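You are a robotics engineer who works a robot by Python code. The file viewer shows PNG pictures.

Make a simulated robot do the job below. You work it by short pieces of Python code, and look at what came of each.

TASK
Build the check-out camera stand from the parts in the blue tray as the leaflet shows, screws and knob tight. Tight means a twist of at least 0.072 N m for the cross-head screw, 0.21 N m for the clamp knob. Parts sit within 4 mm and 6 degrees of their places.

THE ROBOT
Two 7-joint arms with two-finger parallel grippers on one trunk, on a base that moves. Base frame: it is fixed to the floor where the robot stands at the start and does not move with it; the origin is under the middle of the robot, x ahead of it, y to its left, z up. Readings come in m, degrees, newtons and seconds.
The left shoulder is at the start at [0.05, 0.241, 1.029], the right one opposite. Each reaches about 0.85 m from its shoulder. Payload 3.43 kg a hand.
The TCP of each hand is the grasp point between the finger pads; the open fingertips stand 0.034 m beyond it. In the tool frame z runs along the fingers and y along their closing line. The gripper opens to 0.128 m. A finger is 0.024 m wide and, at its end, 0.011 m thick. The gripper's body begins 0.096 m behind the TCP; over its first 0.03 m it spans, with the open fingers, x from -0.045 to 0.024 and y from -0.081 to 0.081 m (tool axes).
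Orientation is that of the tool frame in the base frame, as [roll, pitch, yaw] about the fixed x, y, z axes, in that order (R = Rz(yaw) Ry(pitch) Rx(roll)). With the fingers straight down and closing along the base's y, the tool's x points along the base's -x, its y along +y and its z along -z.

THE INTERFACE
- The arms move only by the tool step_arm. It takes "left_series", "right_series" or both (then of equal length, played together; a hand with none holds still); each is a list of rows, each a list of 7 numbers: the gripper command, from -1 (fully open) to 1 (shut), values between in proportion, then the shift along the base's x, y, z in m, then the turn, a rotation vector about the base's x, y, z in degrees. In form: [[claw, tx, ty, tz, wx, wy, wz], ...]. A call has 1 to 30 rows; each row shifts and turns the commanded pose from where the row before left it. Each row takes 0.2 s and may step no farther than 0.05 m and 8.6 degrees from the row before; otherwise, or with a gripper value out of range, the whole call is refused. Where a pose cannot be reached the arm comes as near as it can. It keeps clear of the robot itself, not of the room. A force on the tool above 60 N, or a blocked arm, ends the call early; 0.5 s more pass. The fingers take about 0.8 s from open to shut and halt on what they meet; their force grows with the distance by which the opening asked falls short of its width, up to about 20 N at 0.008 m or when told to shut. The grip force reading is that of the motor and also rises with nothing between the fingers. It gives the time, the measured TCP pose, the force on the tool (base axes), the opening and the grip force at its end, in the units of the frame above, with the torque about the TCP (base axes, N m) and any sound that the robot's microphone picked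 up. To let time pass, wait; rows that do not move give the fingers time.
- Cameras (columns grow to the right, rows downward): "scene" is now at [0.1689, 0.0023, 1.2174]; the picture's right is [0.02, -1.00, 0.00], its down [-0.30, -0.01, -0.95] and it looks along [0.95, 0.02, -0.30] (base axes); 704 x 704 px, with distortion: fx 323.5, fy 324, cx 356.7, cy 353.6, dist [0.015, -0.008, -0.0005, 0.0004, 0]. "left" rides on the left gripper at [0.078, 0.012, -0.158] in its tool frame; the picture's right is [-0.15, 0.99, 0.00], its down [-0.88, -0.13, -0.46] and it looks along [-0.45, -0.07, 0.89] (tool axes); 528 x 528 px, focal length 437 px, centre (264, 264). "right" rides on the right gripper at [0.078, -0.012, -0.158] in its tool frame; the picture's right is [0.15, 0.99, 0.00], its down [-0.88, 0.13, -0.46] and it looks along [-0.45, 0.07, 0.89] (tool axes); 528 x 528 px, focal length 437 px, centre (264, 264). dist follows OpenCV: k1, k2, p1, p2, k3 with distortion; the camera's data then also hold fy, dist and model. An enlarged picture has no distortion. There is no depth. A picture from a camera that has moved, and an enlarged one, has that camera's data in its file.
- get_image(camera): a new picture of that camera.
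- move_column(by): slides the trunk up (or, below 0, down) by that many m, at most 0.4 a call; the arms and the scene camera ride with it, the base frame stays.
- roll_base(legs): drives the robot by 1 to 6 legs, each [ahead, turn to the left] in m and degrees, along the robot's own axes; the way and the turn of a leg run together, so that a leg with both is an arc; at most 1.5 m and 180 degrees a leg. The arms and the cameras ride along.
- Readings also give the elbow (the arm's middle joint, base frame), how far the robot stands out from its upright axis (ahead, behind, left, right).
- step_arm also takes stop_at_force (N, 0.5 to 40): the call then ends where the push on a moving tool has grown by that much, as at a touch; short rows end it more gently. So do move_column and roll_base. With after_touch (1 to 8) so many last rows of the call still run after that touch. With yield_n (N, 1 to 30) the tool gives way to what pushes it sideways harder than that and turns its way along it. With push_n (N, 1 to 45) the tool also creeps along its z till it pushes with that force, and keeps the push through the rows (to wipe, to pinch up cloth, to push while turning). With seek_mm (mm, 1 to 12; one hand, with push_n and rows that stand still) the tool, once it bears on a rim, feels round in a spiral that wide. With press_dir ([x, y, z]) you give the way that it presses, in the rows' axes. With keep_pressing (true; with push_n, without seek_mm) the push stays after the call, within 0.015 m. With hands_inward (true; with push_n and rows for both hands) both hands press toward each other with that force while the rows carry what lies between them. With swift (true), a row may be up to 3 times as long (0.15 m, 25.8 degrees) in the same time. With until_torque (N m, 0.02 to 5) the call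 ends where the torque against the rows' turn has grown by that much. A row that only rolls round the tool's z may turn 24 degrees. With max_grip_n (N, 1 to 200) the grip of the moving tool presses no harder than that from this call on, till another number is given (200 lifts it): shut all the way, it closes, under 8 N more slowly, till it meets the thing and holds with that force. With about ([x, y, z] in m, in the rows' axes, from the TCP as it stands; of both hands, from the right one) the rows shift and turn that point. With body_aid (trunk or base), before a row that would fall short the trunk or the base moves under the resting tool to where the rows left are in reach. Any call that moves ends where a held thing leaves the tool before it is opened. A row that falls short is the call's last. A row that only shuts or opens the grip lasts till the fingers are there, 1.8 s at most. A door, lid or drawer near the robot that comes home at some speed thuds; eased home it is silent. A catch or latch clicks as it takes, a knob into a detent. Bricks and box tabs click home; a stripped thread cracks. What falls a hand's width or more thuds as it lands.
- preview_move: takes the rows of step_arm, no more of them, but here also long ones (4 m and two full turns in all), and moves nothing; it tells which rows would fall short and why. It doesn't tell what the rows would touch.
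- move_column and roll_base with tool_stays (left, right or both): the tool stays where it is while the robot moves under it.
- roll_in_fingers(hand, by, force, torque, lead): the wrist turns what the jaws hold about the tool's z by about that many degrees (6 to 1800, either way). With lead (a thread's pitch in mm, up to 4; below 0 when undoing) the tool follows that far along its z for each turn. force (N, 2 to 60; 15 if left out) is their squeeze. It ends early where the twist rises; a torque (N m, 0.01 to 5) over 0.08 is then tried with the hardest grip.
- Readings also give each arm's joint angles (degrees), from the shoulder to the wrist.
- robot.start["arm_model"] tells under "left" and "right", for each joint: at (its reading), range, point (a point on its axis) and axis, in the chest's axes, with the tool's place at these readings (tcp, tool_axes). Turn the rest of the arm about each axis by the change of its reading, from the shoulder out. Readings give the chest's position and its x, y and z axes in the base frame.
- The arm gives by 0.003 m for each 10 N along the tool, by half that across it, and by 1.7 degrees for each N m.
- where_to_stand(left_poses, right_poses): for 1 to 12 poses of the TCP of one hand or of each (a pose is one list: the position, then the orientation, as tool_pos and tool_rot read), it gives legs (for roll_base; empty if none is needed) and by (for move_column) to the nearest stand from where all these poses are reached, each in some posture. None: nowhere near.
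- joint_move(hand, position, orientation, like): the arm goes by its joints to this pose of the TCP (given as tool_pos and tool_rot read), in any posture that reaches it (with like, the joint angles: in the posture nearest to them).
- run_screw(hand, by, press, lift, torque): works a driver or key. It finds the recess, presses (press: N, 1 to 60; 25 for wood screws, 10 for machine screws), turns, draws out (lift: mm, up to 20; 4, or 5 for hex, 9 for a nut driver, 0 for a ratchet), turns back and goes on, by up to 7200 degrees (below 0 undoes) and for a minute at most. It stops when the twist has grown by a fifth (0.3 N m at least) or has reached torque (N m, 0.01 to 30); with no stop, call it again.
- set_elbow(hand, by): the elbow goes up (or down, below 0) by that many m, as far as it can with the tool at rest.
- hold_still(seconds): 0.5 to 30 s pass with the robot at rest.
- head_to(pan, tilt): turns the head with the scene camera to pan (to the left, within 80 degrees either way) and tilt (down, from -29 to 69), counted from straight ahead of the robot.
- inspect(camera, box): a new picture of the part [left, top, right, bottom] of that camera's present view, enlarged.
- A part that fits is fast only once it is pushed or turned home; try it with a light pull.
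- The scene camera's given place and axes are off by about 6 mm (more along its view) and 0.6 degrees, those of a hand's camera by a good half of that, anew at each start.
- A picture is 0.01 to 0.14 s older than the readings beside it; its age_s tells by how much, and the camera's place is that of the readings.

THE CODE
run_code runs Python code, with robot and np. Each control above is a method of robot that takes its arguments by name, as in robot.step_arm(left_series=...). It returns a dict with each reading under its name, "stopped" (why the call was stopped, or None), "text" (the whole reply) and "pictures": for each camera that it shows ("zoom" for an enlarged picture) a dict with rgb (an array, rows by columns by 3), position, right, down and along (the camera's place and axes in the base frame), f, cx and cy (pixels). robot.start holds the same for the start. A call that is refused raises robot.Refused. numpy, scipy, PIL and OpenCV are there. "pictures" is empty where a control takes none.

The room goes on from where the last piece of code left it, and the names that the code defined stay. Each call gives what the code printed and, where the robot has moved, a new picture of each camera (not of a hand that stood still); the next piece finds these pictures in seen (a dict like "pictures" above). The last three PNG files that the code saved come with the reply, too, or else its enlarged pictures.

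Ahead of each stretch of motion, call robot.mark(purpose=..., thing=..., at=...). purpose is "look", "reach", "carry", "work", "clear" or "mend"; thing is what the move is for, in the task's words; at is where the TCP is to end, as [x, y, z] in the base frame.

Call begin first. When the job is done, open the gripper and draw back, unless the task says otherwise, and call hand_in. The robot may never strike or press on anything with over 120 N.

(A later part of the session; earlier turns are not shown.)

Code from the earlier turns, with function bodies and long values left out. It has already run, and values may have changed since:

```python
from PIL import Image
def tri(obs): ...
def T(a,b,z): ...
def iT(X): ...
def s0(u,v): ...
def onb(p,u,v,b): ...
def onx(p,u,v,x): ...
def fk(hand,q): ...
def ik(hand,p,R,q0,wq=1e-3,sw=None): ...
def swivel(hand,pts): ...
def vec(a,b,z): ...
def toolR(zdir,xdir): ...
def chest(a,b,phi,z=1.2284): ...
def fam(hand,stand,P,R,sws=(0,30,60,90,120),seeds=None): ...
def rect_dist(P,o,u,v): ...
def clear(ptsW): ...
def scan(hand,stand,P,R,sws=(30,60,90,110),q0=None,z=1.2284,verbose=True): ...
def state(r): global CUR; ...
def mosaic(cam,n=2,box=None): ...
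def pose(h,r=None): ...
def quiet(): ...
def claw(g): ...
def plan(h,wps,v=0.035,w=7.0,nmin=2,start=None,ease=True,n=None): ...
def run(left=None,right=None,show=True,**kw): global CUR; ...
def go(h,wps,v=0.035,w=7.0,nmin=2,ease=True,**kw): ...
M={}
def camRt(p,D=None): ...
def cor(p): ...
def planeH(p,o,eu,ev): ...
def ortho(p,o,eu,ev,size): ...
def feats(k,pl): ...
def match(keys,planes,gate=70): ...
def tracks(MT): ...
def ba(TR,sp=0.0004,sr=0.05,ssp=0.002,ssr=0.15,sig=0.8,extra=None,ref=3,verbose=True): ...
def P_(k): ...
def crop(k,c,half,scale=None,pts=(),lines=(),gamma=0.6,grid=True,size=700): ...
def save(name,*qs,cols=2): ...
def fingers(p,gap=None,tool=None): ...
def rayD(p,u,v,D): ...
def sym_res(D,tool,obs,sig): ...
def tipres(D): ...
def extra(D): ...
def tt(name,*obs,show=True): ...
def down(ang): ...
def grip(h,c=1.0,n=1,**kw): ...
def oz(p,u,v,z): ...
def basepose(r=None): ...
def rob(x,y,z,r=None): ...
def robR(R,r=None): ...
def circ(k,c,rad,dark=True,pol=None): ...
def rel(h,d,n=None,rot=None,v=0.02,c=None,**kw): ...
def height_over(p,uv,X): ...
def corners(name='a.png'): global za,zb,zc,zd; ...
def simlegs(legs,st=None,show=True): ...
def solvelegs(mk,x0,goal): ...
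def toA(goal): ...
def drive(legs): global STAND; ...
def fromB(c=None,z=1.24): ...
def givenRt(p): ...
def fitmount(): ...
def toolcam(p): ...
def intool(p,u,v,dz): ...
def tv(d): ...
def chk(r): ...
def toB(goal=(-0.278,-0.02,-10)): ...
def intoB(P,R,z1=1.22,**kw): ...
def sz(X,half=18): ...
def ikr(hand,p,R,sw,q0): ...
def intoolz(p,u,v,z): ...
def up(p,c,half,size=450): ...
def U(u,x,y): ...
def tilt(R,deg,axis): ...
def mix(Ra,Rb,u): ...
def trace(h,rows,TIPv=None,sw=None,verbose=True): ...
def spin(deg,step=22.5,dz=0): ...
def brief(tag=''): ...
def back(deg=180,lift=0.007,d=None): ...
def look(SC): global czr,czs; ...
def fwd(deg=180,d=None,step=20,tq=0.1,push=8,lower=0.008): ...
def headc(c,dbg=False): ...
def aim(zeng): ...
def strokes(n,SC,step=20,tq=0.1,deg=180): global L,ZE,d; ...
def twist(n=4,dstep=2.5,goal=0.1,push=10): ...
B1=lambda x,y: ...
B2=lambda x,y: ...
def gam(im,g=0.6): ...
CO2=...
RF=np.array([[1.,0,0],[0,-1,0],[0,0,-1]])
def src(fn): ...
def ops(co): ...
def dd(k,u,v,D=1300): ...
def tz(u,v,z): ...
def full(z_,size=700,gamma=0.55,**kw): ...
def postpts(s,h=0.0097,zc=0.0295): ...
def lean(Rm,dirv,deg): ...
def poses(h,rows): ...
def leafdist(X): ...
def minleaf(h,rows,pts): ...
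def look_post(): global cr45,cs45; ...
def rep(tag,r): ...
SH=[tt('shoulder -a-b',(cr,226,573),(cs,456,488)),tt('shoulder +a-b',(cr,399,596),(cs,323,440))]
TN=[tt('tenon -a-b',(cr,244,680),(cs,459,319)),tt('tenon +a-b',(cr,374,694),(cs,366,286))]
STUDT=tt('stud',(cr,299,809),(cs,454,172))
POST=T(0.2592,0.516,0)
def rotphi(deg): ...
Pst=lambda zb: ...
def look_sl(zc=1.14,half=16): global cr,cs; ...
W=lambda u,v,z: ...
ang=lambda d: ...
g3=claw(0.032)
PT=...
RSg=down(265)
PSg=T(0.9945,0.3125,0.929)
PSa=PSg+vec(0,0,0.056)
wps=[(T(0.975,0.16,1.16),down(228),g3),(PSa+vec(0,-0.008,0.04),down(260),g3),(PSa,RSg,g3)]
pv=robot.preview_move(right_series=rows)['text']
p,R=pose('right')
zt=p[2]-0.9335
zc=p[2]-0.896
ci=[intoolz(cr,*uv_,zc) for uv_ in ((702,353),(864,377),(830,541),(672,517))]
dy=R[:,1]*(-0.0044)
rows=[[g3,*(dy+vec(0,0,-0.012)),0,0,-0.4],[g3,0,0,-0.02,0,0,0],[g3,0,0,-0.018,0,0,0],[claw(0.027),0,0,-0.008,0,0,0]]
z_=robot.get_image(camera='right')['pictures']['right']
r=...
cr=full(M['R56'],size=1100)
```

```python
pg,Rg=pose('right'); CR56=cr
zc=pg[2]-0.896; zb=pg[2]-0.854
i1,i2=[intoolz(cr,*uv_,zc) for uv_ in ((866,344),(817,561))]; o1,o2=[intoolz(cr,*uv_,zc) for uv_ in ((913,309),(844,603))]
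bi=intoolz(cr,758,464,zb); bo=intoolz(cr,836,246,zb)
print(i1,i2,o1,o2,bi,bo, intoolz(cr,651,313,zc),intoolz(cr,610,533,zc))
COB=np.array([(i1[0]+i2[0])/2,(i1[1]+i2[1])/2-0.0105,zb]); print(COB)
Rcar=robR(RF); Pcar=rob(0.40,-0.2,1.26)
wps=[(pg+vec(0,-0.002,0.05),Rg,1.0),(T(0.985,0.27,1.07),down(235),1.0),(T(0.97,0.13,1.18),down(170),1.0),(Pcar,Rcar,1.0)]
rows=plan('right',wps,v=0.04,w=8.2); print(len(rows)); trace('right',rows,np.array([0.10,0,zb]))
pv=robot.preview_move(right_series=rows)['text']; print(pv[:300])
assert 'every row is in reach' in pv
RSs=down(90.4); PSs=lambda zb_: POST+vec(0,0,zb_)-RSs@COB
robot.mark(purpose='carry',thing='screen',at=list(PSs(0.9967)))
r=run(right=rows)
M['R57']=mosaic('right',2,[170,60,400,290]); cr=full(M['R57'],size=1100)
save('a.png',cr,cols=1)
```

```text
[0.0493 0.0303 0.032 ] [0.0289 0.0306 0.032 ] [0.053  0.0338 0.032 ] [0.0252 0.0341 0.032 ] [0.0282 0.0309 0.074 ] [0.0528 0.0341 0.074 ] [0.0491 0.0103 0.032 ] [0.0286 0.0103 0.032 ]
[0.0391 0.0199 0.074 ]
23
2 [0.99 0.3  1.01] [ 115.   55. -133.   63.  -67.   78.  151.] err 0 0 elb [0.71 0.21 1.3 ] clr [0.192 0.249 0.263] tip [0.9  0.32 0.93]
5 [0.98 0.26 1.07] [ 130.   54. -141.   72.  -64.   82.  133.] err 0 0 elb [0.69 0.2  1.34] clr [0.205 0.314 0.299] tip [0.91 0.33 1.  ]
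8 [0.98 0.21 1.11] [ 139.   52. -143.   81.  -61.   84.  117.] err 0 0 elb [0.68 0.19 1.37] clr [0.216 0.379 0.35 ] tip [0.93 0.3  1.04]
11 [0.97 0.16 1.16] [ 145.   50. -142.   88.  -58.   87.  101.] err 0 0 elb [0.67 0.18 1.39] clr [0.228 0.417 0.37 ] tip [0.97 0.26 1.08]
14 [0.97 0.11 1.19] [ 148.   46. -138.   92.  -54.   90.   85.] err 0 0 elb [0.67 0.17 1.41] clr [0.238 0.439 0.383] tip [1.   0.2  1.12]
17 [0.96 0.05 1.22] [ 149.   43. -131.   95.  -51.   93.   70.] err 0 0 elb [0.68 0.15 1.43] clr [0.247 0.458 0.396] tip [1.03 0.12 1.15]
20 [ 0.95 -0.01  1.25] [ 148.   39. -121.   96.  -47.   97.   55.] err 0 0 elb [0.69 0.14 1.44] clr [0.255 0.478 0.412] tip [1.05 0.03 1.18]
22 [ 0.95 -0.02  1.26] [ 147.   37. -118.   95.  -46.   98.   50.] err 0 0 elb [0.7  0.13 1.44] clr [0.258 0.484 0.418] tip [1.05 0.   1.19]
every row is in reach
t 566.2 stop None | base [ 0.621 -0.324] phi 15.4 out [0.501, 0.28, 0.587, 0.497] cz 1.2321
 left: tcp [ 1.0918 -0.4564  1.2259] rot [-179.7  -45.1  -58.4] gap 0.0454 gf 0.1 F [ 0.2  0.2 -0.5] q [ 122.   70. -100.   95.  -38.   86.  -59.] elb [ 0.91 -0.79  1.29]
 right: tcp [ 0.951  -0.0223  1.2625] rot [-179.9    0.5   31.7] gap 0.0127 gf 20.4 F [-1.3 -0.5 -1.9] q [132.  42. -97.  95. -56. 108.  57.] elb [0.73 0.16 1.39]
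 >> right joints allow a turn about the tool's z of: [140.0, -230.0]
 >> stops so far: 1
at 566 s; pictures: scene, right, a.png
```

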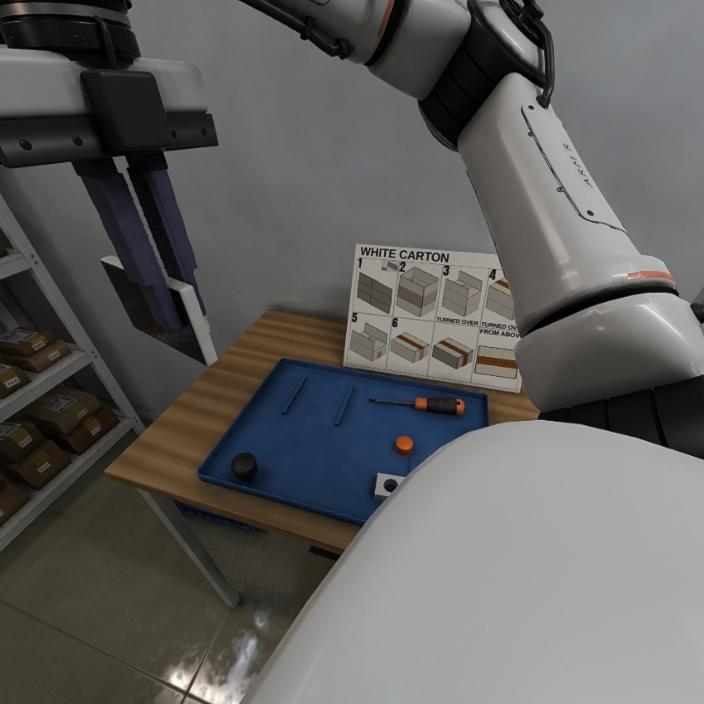

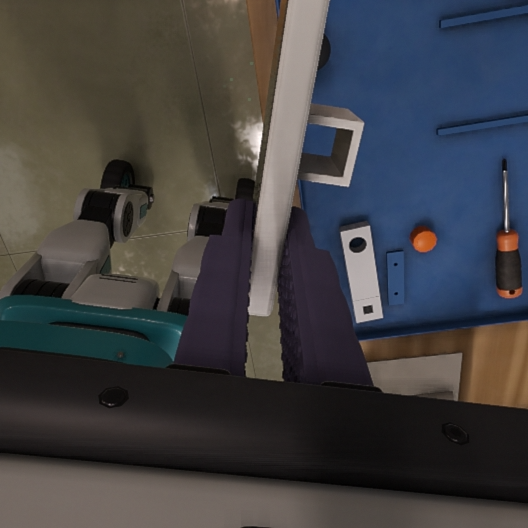

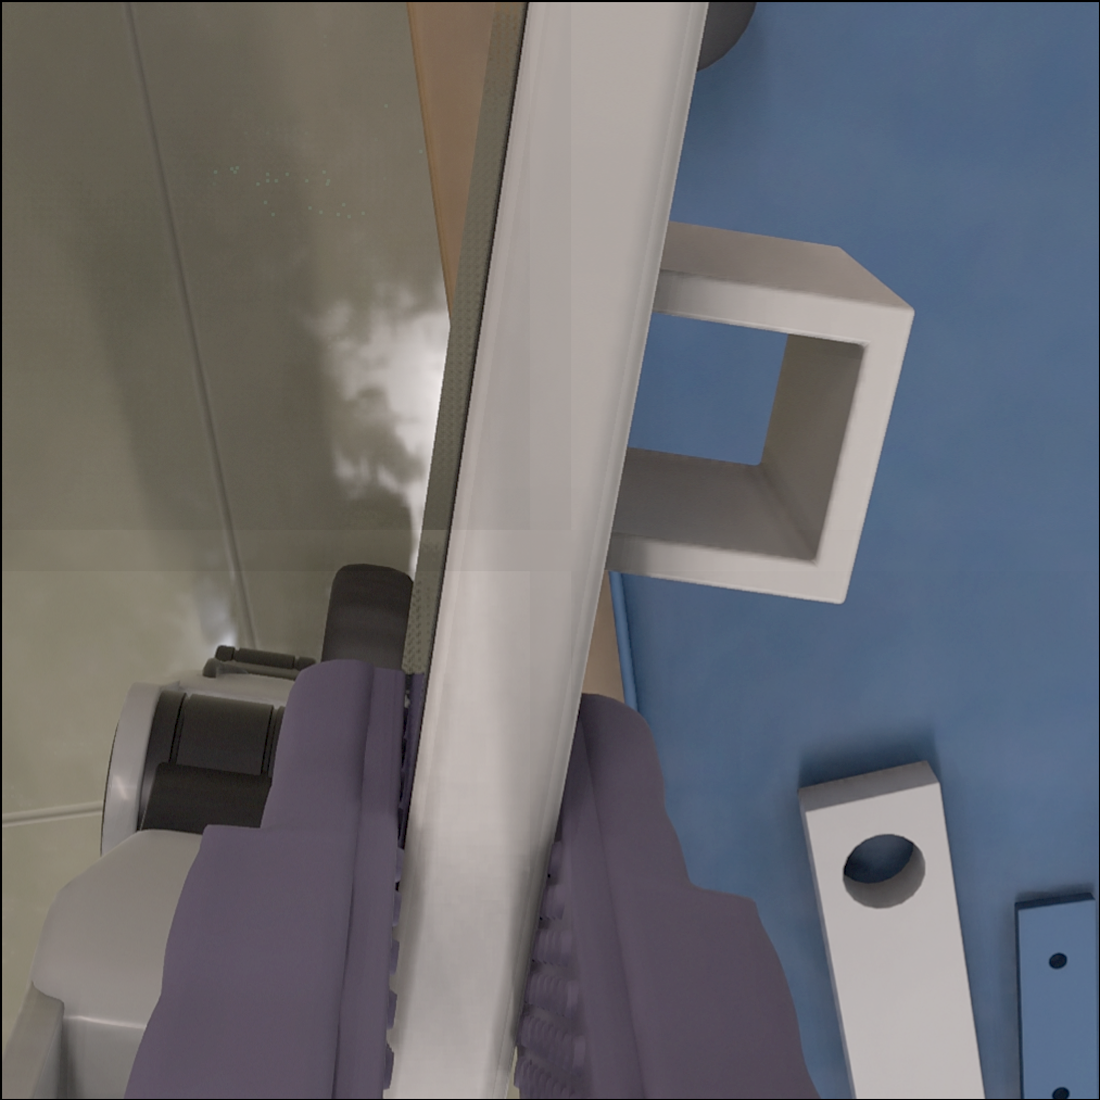

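```python
M['R57b']=mosaic('right',2,[310,200,460,350])
toB()
M['S58']=sz(POST+vec(0,0,1.125),14); cs=full(M['S58'],size=700,pts=SH+TN+[STUDT]); save('a.png',cs,cols=1)
p,R=pose('right')
SPTS=[np.array(q) for q in ((0.103,0,0.074),(-0.027,0,0.074),(0.039,0.034,0.074))]
wps=[(T(0.19,0.31,1.265),mix(R,RSs,0.7),1.0),(PSs(1.165)+vec(-0.004,-0.025,0),RSs,1.0),(PSs(1.152),RSs,1.0)]
rows=plan('right',wps,v=0.036,w=7.5); print(len(rows),minleaf('right',rows,SPTS)); trace('right',rows,COB)
pv=robot.preview_move(right_series=rows)['text']; print(pv[:300])
```

```text
[[-0.18, 15.4], [-0.3584, 0.0], [-0.6214, 80.0]]
  -> 0.444 -0.348 0.0 min dist 0.308
  -> 0.085 -0.348 0.0 min dist 0.308
  -> -0.353 0.02 -80.0 min dist 0.308
t 573.3 stop None | base [-0.358  0.033] phi -80.8 out [0.498, 0.28, 0.587, 0.498] cz 1.2308
 left: tcp [-0.5362 -0.4225  1.2271] rot [-179.7  -45.2   37.7] gap 0.0454 gf 0.0 F [ 0.8 -0.  -0.2] q [ 122.   70. -100.   95.  -38.   86.  -59.] elb [-0.85 -0.21  1.3 ]
 right: tcp [-0.0907 -0.3281  1.262 ] rot [-179.9   -0.2  127.7] gap 0.0127 gf 19.9 F [-0.4 -0.2 -0.7] q [132.  42. -97.  96. -56. 108.  58.] elb [ 0.11 -0.13  1.4 ]
 >> stops so far: 1
 >> cut short: leg 3
[[-0.0339, 0.0], [0.1298, -70.8]]
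  -> -0.363 0.067 -80.8 min dist 0.376
  -> -0.278 -0.02 -10.0 min dist 0.296
t 577.4 stop None | base [-0.278 -0.017] phi -10.3 out [0.498, 0.28, 0.587, 0.498] cz 1.2318
 left: tcp [ 0.0894 -0.3436  1.2253] rot [-179.7  -45.1  -32.5] gap 0.0454 gf 0.1 F [-0.5  0.3  0.7] q [ 121.   70. -100.   95.  -38.   86.  -59.] elb [-0.22 -0.56  1.29]
 right: tcp [0.1513 0.1084 1.2597] rot [-179.9   -0.3   57.4] gap 0.0127 gf 20.1 F [-0.2  0.5 -1. ] q [132.  42. -97.  96. -56. 108.  58.] elb [0.03 0.36 1.39]
 >> stops so far: 1
14 0.06802655019918831
2 [0.17 0.19 1.26] [ 142.   50. -110.   95.  -56.  108.   47.] err 0 0 elb [-0.01  0.41  1.39] clr [0.211 0.589 0.14 ] tip [0.21 0.2  1.19]
5 [0.18 0.28 1.26] [ 155.   56. -129.   89.  -58.  108.   33.] err 0 0 elb [-0.05  0.44  1.39] clr [0.22  0.566 0.111] tip [0.22 0.3  1.19]
8 [0.2  0.37 1.25] [ 162.   59. -144.   80.  -62.  108.   18.] err 0 0 elb [-0.07  0.45  1.39] clr [0.223 0.513 0.096] tip [0.24 0.39 1.18]
11 [0.22 0.47 1.24] [ 159.   62. -147.   65.  -69.  109.    2.] err 0 0 elb [-0.07  0.46  1.37] clr [0.221 0.467 0.089] tip [0.25 0.49 1.17]
13 [0.22 0.5  1.23] [ 156.   63. -147.   60.  -71.  108.   -3.] err 0 0 elb [-0.06  0.46  1.36] clr [0.219 0.45  0.067] tip [0.26 0.52 1.15]
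every row is in reach
at 577 s; pictures: scene, right, left, a.png
```

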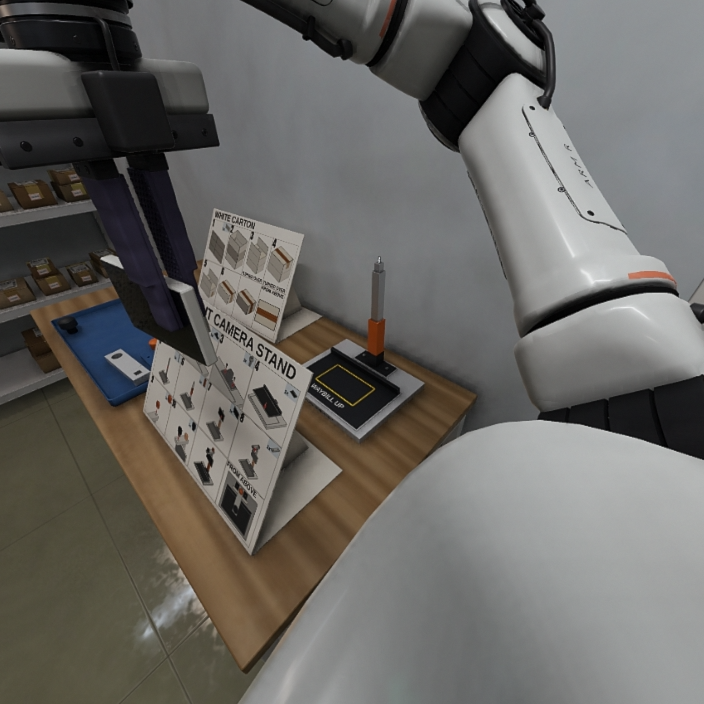

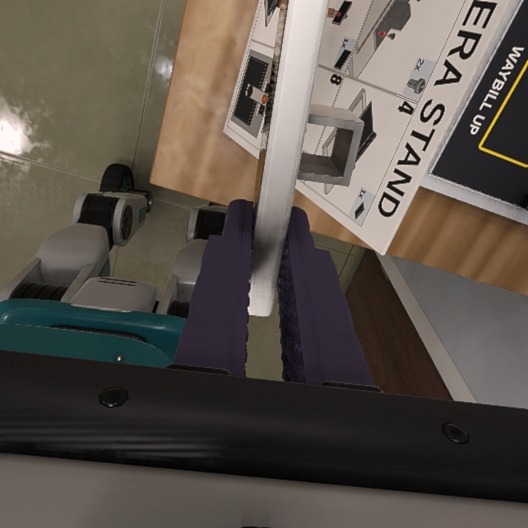

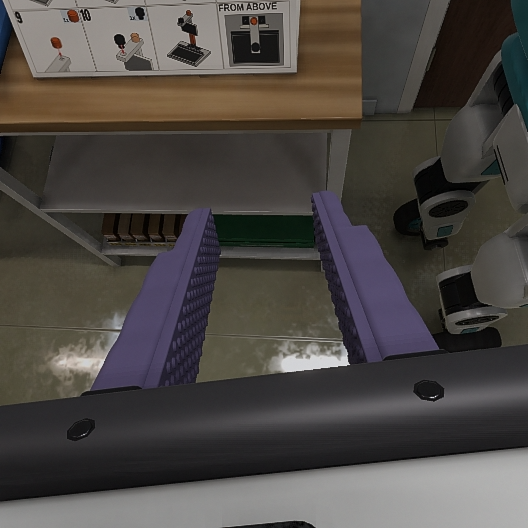

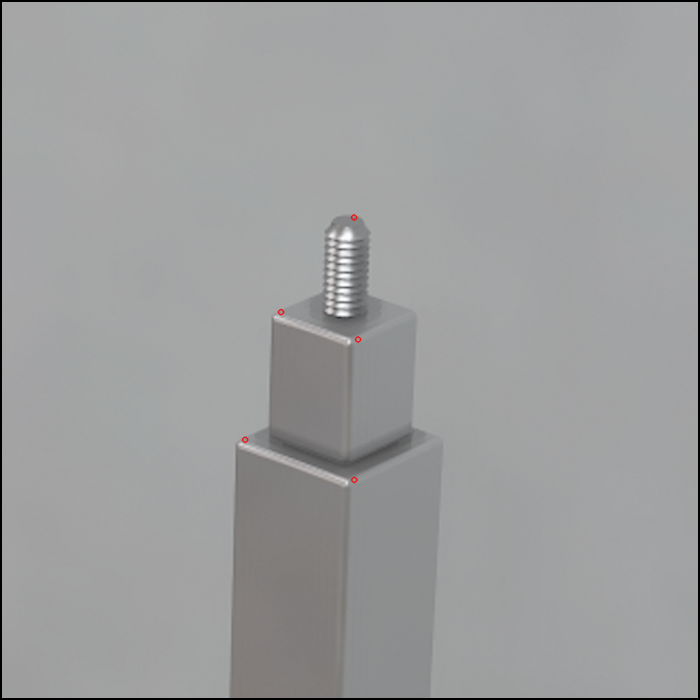

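```python
robot.mark(purpose='carry',thing='screen',at=list(PSs(0.9967)))
r=run(right=rows)
def look_sc(zc=1.14,half=30):
    global cr,cs
    M['Rx']=mosaic('right',1,[285,98,373,186]); M['Sx']=sz(POST+vec(0,0,zc),half)
    cr=full(M['Rx'],size=950,gamma=0.7); cs=full(M['Sx'],size=950,gamma=0.7)
    save('a.png',cr,cs,cols=2)
look_sc()
```

```text
t 580.8 stop None | base [-0.278 -0.017] phi -10.3 out [0.495, 0.28, 0.587, 0.664] cz 1.2317
 left: tcp [ 0.0894 -0.3436  1.2254] rot [-179.7  -45.2  -32.5] gap 0.0454 gf 0.0 F [-0.3 -0.4 -0.1] q [ 121.   70. -100.   95.  -38.   86.  -59.] elb [-0.22 -0.56  1.29]
 right: tcp [0.2181 0.4962 1.2286] rot [179.7   0.3  46.6] gap 0.0127 gf 19.8 F [-0.7 -0.4 -1.2] q [ 148.   67. -128.   60.  -81.  114.   -1.] elb [-0.05  0.47  1.34]
 >> right joints allow a turn about the tool's z of: [170.0, -170.0]
 >> stops so far: 1
at 581 s; pictures: scene, right, a.png
```

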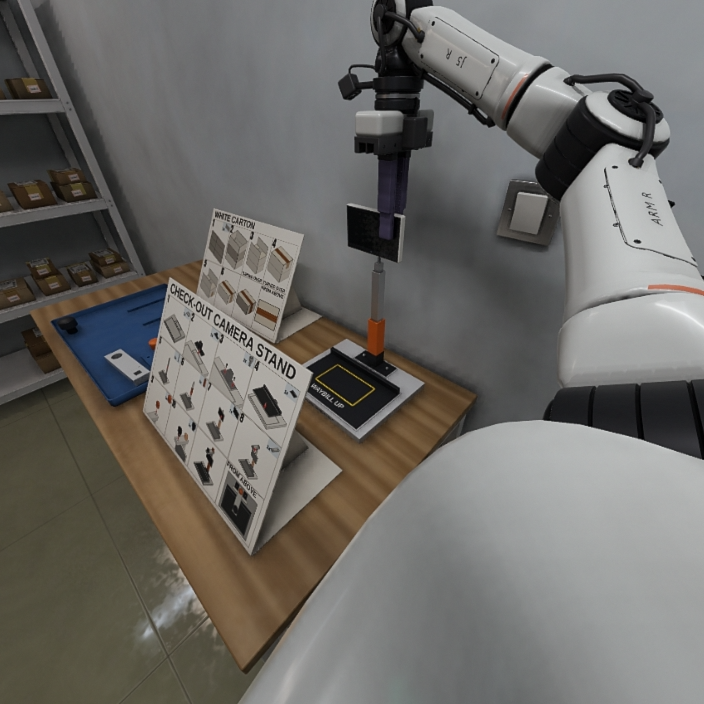

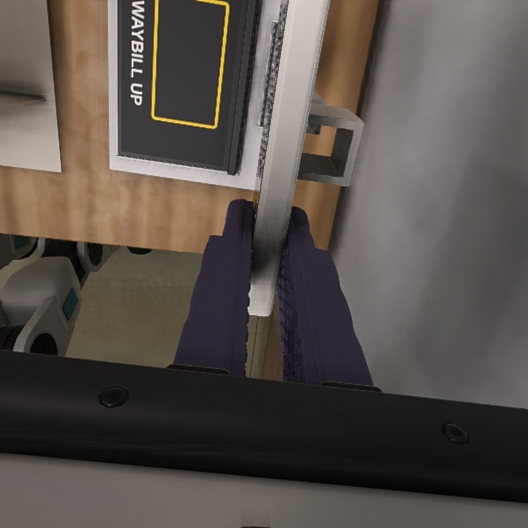

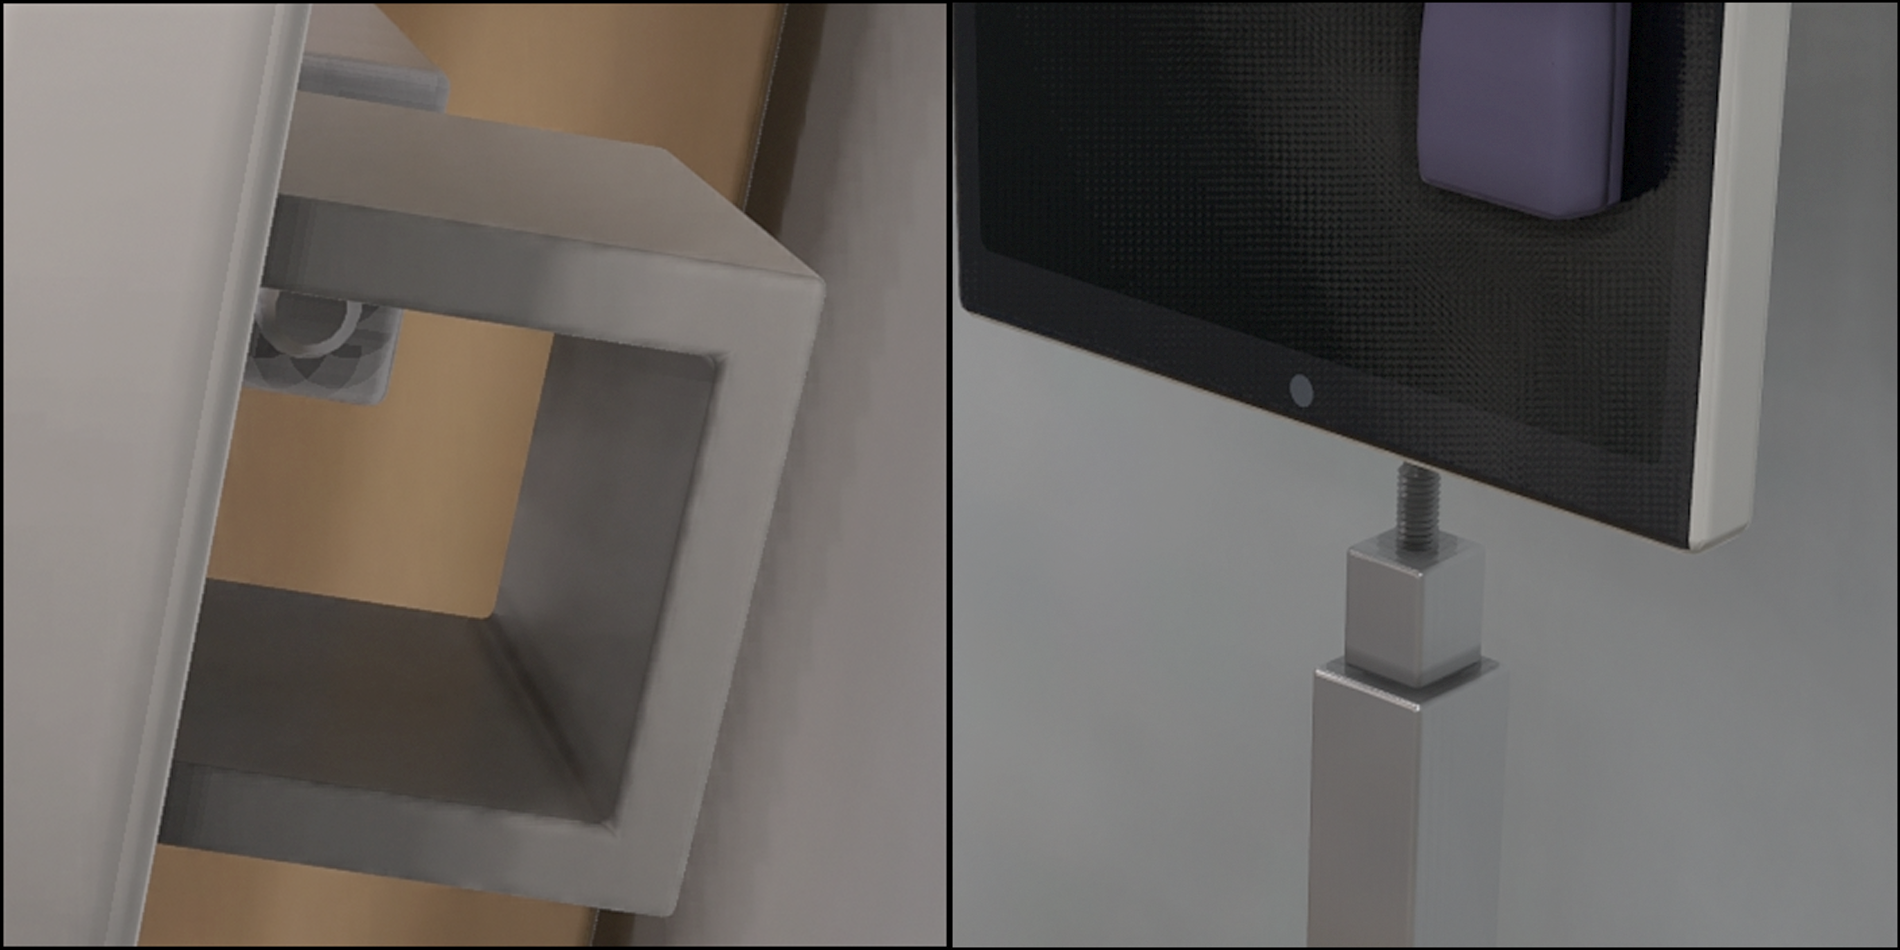

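```python
p,R=pose('right')
W=lambda u,v,z: tv(intool(cr,u,v,z-p[2]))
Wt=lambda u,v,zt_: tv(R@intoolz(cr,u,v,zt_))
print('stud',W(310,313,1.143),'tenon->centre',W(384,407,1.130)+[0.007,-0.007,0],'shoulder->centre',W(450,72,1.113)+[-0.01,-0.01,0])
print('collar bottom inner->centre',Wt(494,619,0.074)+[0.0104,-0.0105,0],'outer->centre',Wt(666,149,0.074)+[-0.014,-0.014,0])
print('collar top inner',Wt(721,356,0.032),Wt(613,828,0.032),'outer',Wt(827,283,0.032),Wt(672,918,0.032))
print('tool axes',[tv(R[:,i]) for i in range(3)])
print('edge yaw collar',ang(Wt(721,356,0.032)-Wt(262,287,0.032)),ang(Wt(494,619,0.074)-Wt(207,577,0.074)),'shoulder',ang(W(450,72,1.113)-W(301,52,1.113)),'tenon',ang(W(384,407,1.13)-W(243,387,1.13)))
# heights from the scene picture
for nm_,uv_,ab in (('panel corner -a',(740,551),None),): pass
```

```text
stud [ 0.0399  0.0208 -0.0856] tenon->centre [ 0.0403  0.0209 -0.0986] shoulder->centre [ 0.04    0.0206 -0.1156]
collar bottom inner->centre [ 0.0378  0.0213 -0.074 ] outer->centre [ 0.038   0.0214 -0.0741]
collar top inner [ 0.049   0.0308 -0.0321] [ 0.0283  0.0309 -0.032 ] outer [ 0.0525  0.0346 -0.0321] [ 0.0246  0.0345 -0.032 ]
tool axes [array([ 1.    ,  0.007 , -0.0052]), array([-0.007 ,  1.    ,  0.0052]), array([-0.0053,  0.0052, -1.    ])]
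edge yaw collar 90.04 90.09 shoulder 89.14 tenon 89.84
at 581 s; pictures: none, as the robot has not moved
```

```python
robot.mark(purpose='work',thing='screen',at=list(PSs(0.9967)))
rows=[[1.0,*vec(0.002,-0.0003,-0.007),0,0,0.2],[1.0,0,0,-0.012,0,0,0],[1.0,0,0,-0.010,0,0,0],[1.0,0,0,-0.006,0,0,0]]
r=run(right=rows); rep('over tenon',r)
look_sc(1.12)
```

```text
t 581.8 stop None | base [-0.278 -0.017] phi -10.3 out [0.497, 0.28, 0.587, 0.665] cz 1.2317
 left: tcp [ 0.0895 -0.3434  1.2255] rot [-179.8  -45.1  -32.5] gap 0.0454 gf 0.0 F [-0.8 -0.7  0.8] q [ 121.   70. -100.   95.  -38.   86.  -59.] elb [-0.22 -0.56  1.29]
 right: tcp [0.2218 0.4955 1.196 ] rot [180.   -0.1  46.6] gap 0.0127 gf 20.1 F [-0.4  0.5 -2. ] q [ 146.   71. -128.   65.  -82.  111.    1.] elb [-0.06  0.48  1.32]
 >> right joints allow a turn about the tool's z of: [170.0, -170.0]
 >> stops so far: 1
over tenon [0.2218 0.4955 1.196 ] F [-0.4  0.5 -2. ] Fnow [-0.4  0.5 -2. ] Tq [-0.04, 0.03, 0.01] gap 0.0127 [] None
at 582 s; pictures: scene, right, a.png
```

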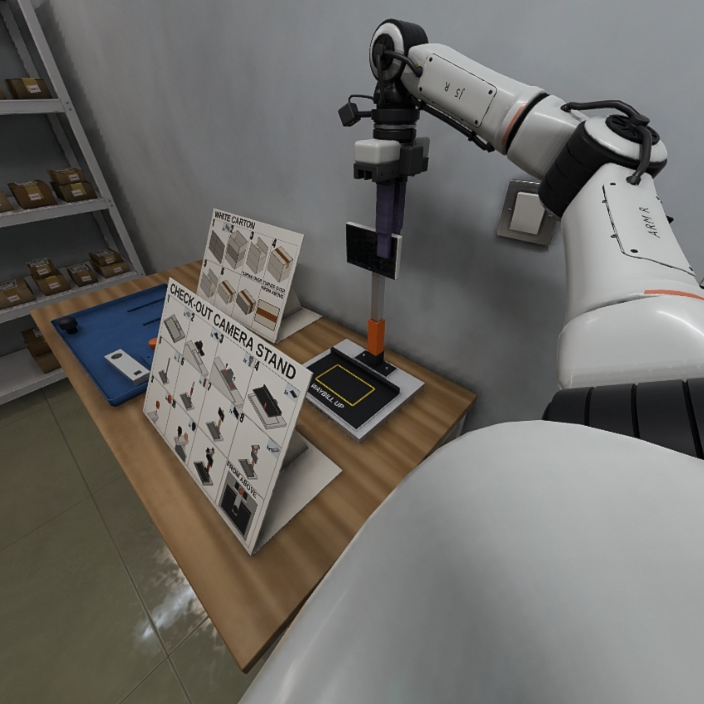

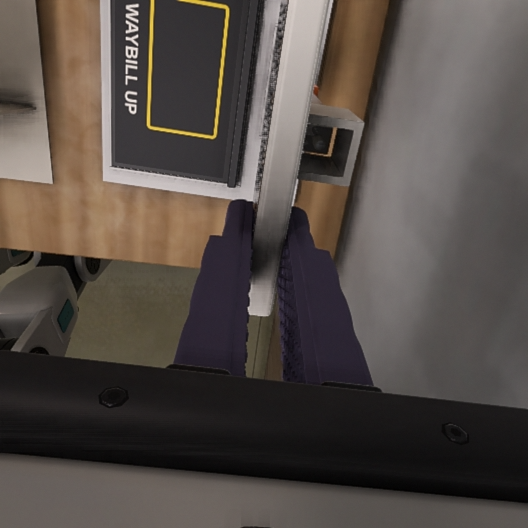

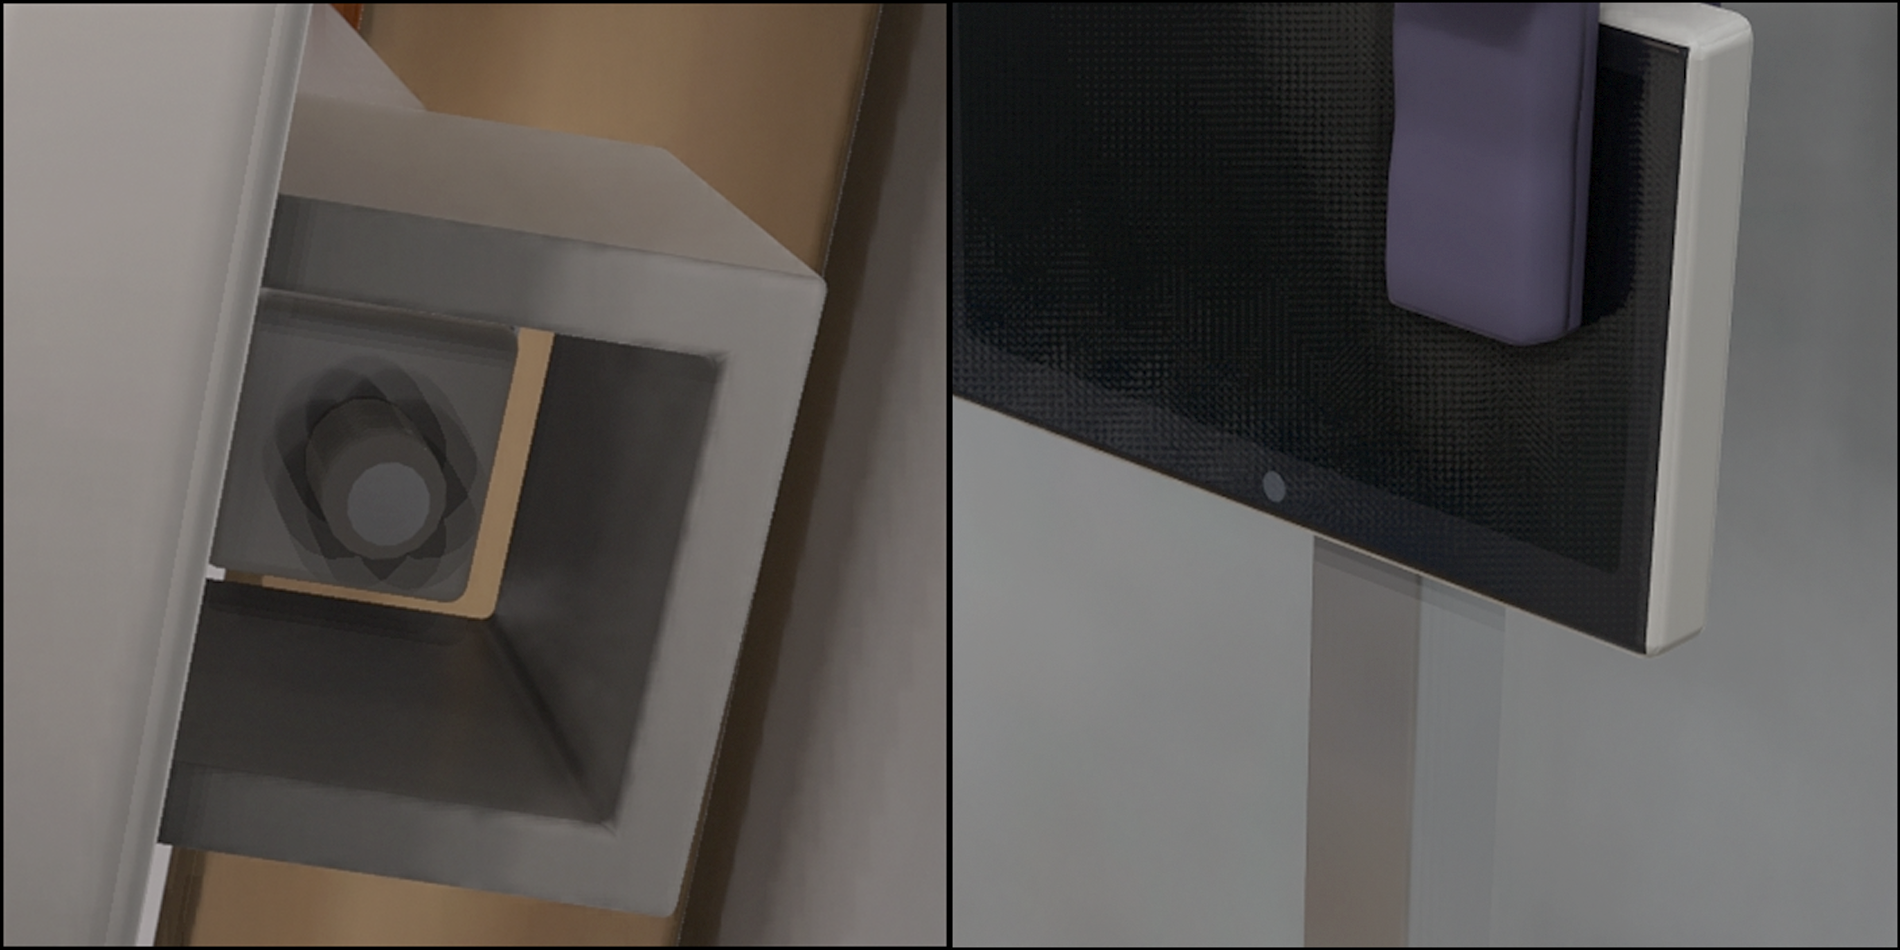

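```python
p,R=pose('right')
print('stud',W(389,504,1.143),'tenon->centre',W(463,604,1.130)+[0.007,-0.007,0],W(522,325,1.130)+[-0.007,-0.007,0])
cb=Wt(494,619,0.074)+[0.0104,-0.0105,0]; print('collar bottom',cb,Wt(666,149,0.074)+[-0.014,-0.014,0], 'panel faces',Wt(310,5,-0.0055),Wt(140,940,-0.0055))
# scene: lateral check
cc=cor(cs) if False else cs
def hray(u,v):
    X=oz(cs,u,v,1.1); C0=np.array(cs['position']); d=tv(X-C0)[:2]; return iT(C0)[:2],d/np.linalg.norm(d)
C0,d_dot=hray(323,486); _,dl=hray(361,600); _,dr=hray(555,640)
dm=(dl+dr)/np.linalg.norm(dl+dr); n_=np.array([-dm[1],dm[0]])
dist=np.linalg.norm(np.array([0.2592,0.516])-C0)
dotpos=C0+d_dot*((np.array([0.2592,0.516-0.0266])-C0)@d_dot)
print('n',n_,'collar centre minus post along n',((dotpos+[0,0.0266])-C0)@n_, 'post width seen',dist*np.arccos(dl@dr))
```

```text
stud [ 0.037   0.0213 -0.053 ] tenon->centre [ 0.037   0.0211 -0.066 ] [ 0.037   0.0212 -0.066 ]
collar bottom [ 0.0383  0.021  -0.074 ] [ 0.0386  0.0211 -0.0739] panel faces [0.0638 0.0061 0.0056] [0.0317 0.0061 0.0056]
n [-0.7616  0.6481] collar centre minus post along n -0.0009553954094206876 post width seen 0.027222428234450695
at 582 s; pictures: none, as the robot has not moved
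```

```python
rows=[[1.0,*vec(-0.0012,0.0001,-0.002),0,0,0]]+[[1.0,0,0,-0.002,0,0,0]]*5+[[1.0,0,0,-0.005,0,0,0]]*2+[[1.0,0,0,-0.01,0,0,0]]*9+[[1.0,0,0,-0.005,0,0,0]]*2+[[1.0,0,0,-0.002,0,0,0]]*6
r=run(right=rows,stop_at_force=4); rep('slide',r)
look_sc(1.03,40)
```

```text
t 588.4 stop stopped in row 21 (right hand): the force on the tool changed by as much as was asked; the commanded pose now lies on the row's line, as far along as the tool got | base [-0.278 -0.017] phi -10.3 out [0.496, 0.28, 0.587, 0.665] cz 1.2322
 left: tcp [ 0.0894 -0.3434  1.2253] rot [-179.8  -45.1  -32.5] gap 0.0454 gf 0.0 F [0.  0.6 0.4] q [ 121.   70. -100.   95.  -38.   86.  -59.] elb [-0.22 -0.56  1.29]
 right: tcp [0.2192 0.4954 1.0729] rot [180.   -0.1  46.6] gap 0.0127 gf 19.8 F [ 0.1  0.  -1.3] q [ 136.   81. -129.   77.  -85.   98.    5.] elb [-0.08  0.5   1.27]
 >> right joints allow a turn about the tool's z of: [160.0, -170.0]
 >> stops so far: 1
 >> stopped in row 21 (right hand): the force on the tool changed by as much as was asked; the commanded pose now lies on the row's line, as far along as the tool got
slide [0.2192 0.4954 1.0729] F [ 0.1  0.  -1.3] Fnow [ 0.1  0.  -1.3] Tq [-0.03, 0.03, 0.01] gap 0.0127 [] stopped in row 21 (right hand): the force on the tool changed by as much as was asked; the commanded pose now lies on the row's line, as far along as the tool got
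at 588 s; pictures: scene, right, a.png
```

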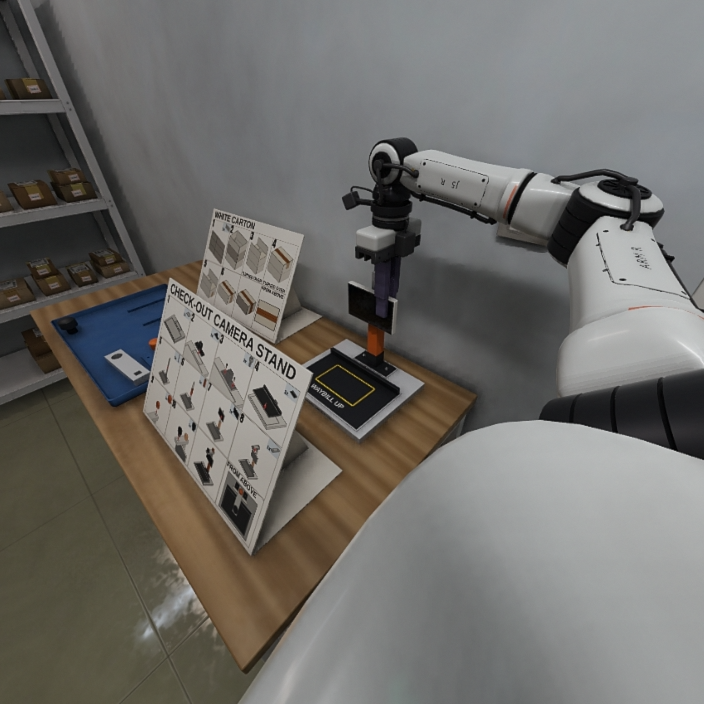

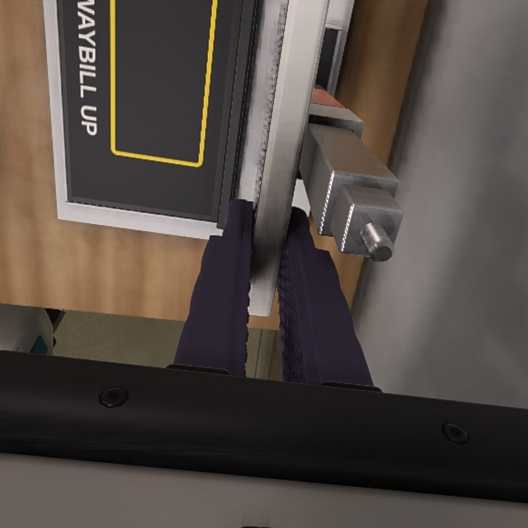

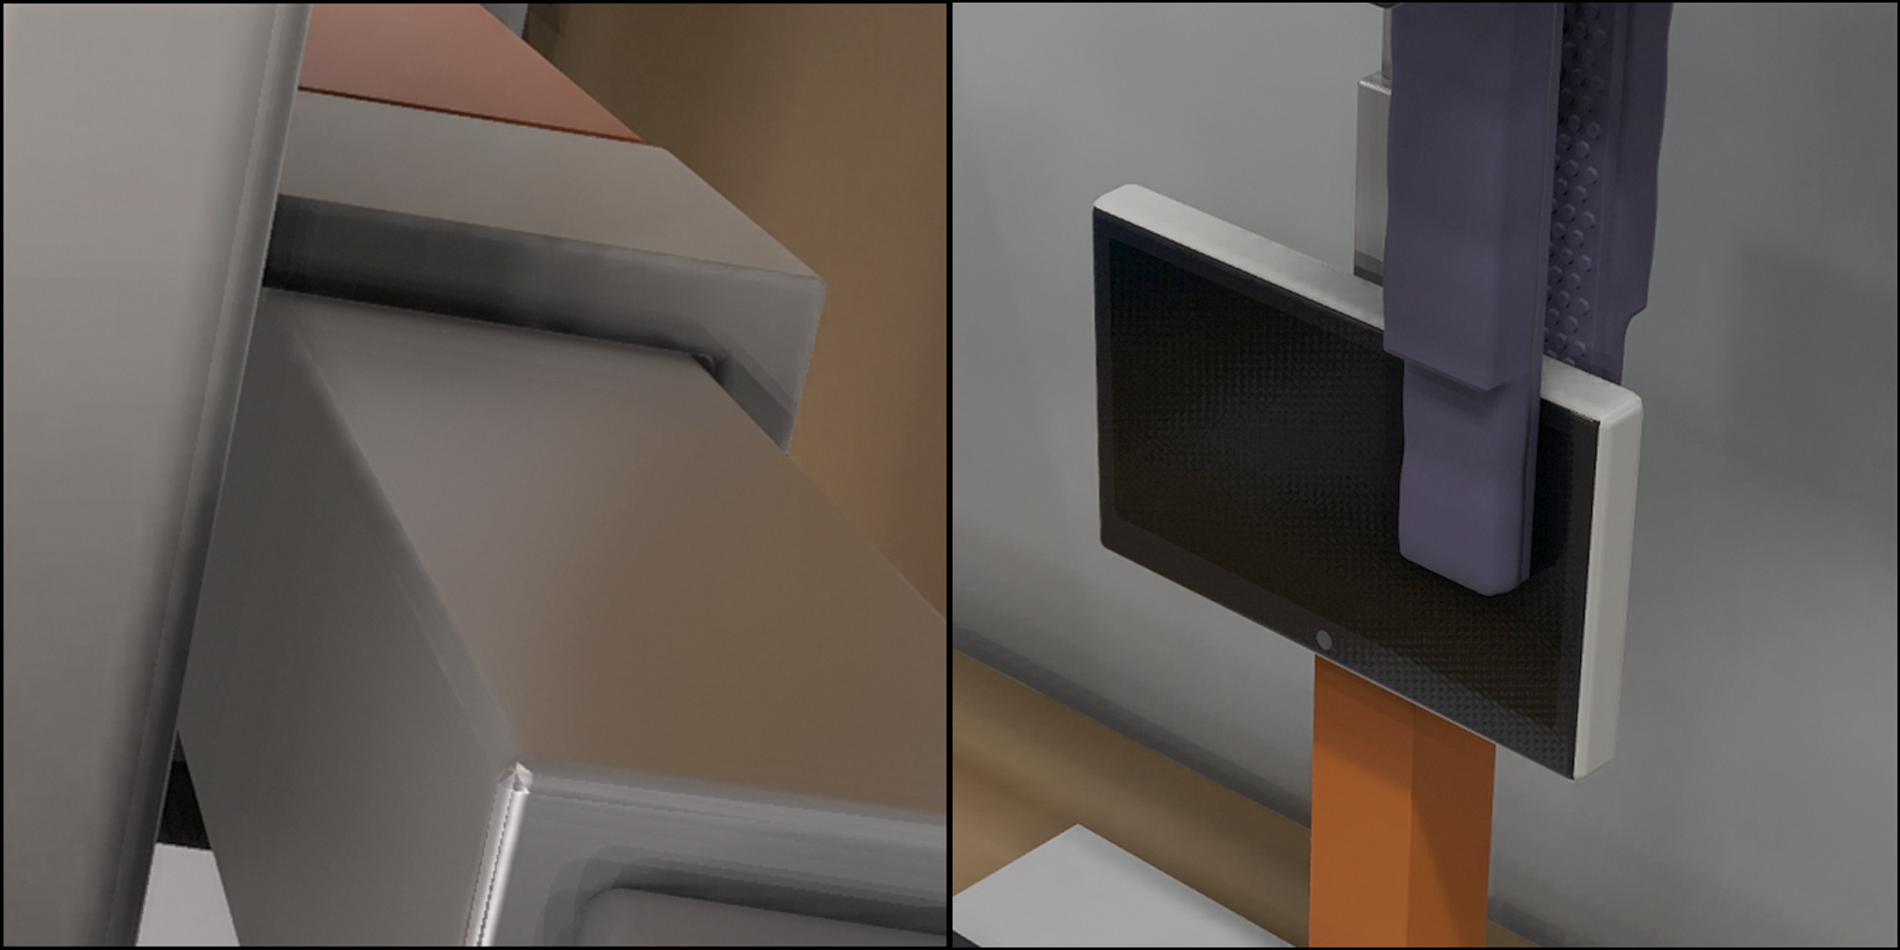

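```python
r=run(right=[[1.0,0,0,0,0,0,0]]*3,push_n=8,show=False); rep('press',r)
look_sc(1.03,40)
```

```text
press [0.219  0.4949 1.0727] F [-1.1  0.3  3. ] Fnow [-2.4  0.8  6.9] Tq [-0.06, -0.07, -0.04] gap 0.0127 [] None
at 589 s; pictures: scene, a.png
```

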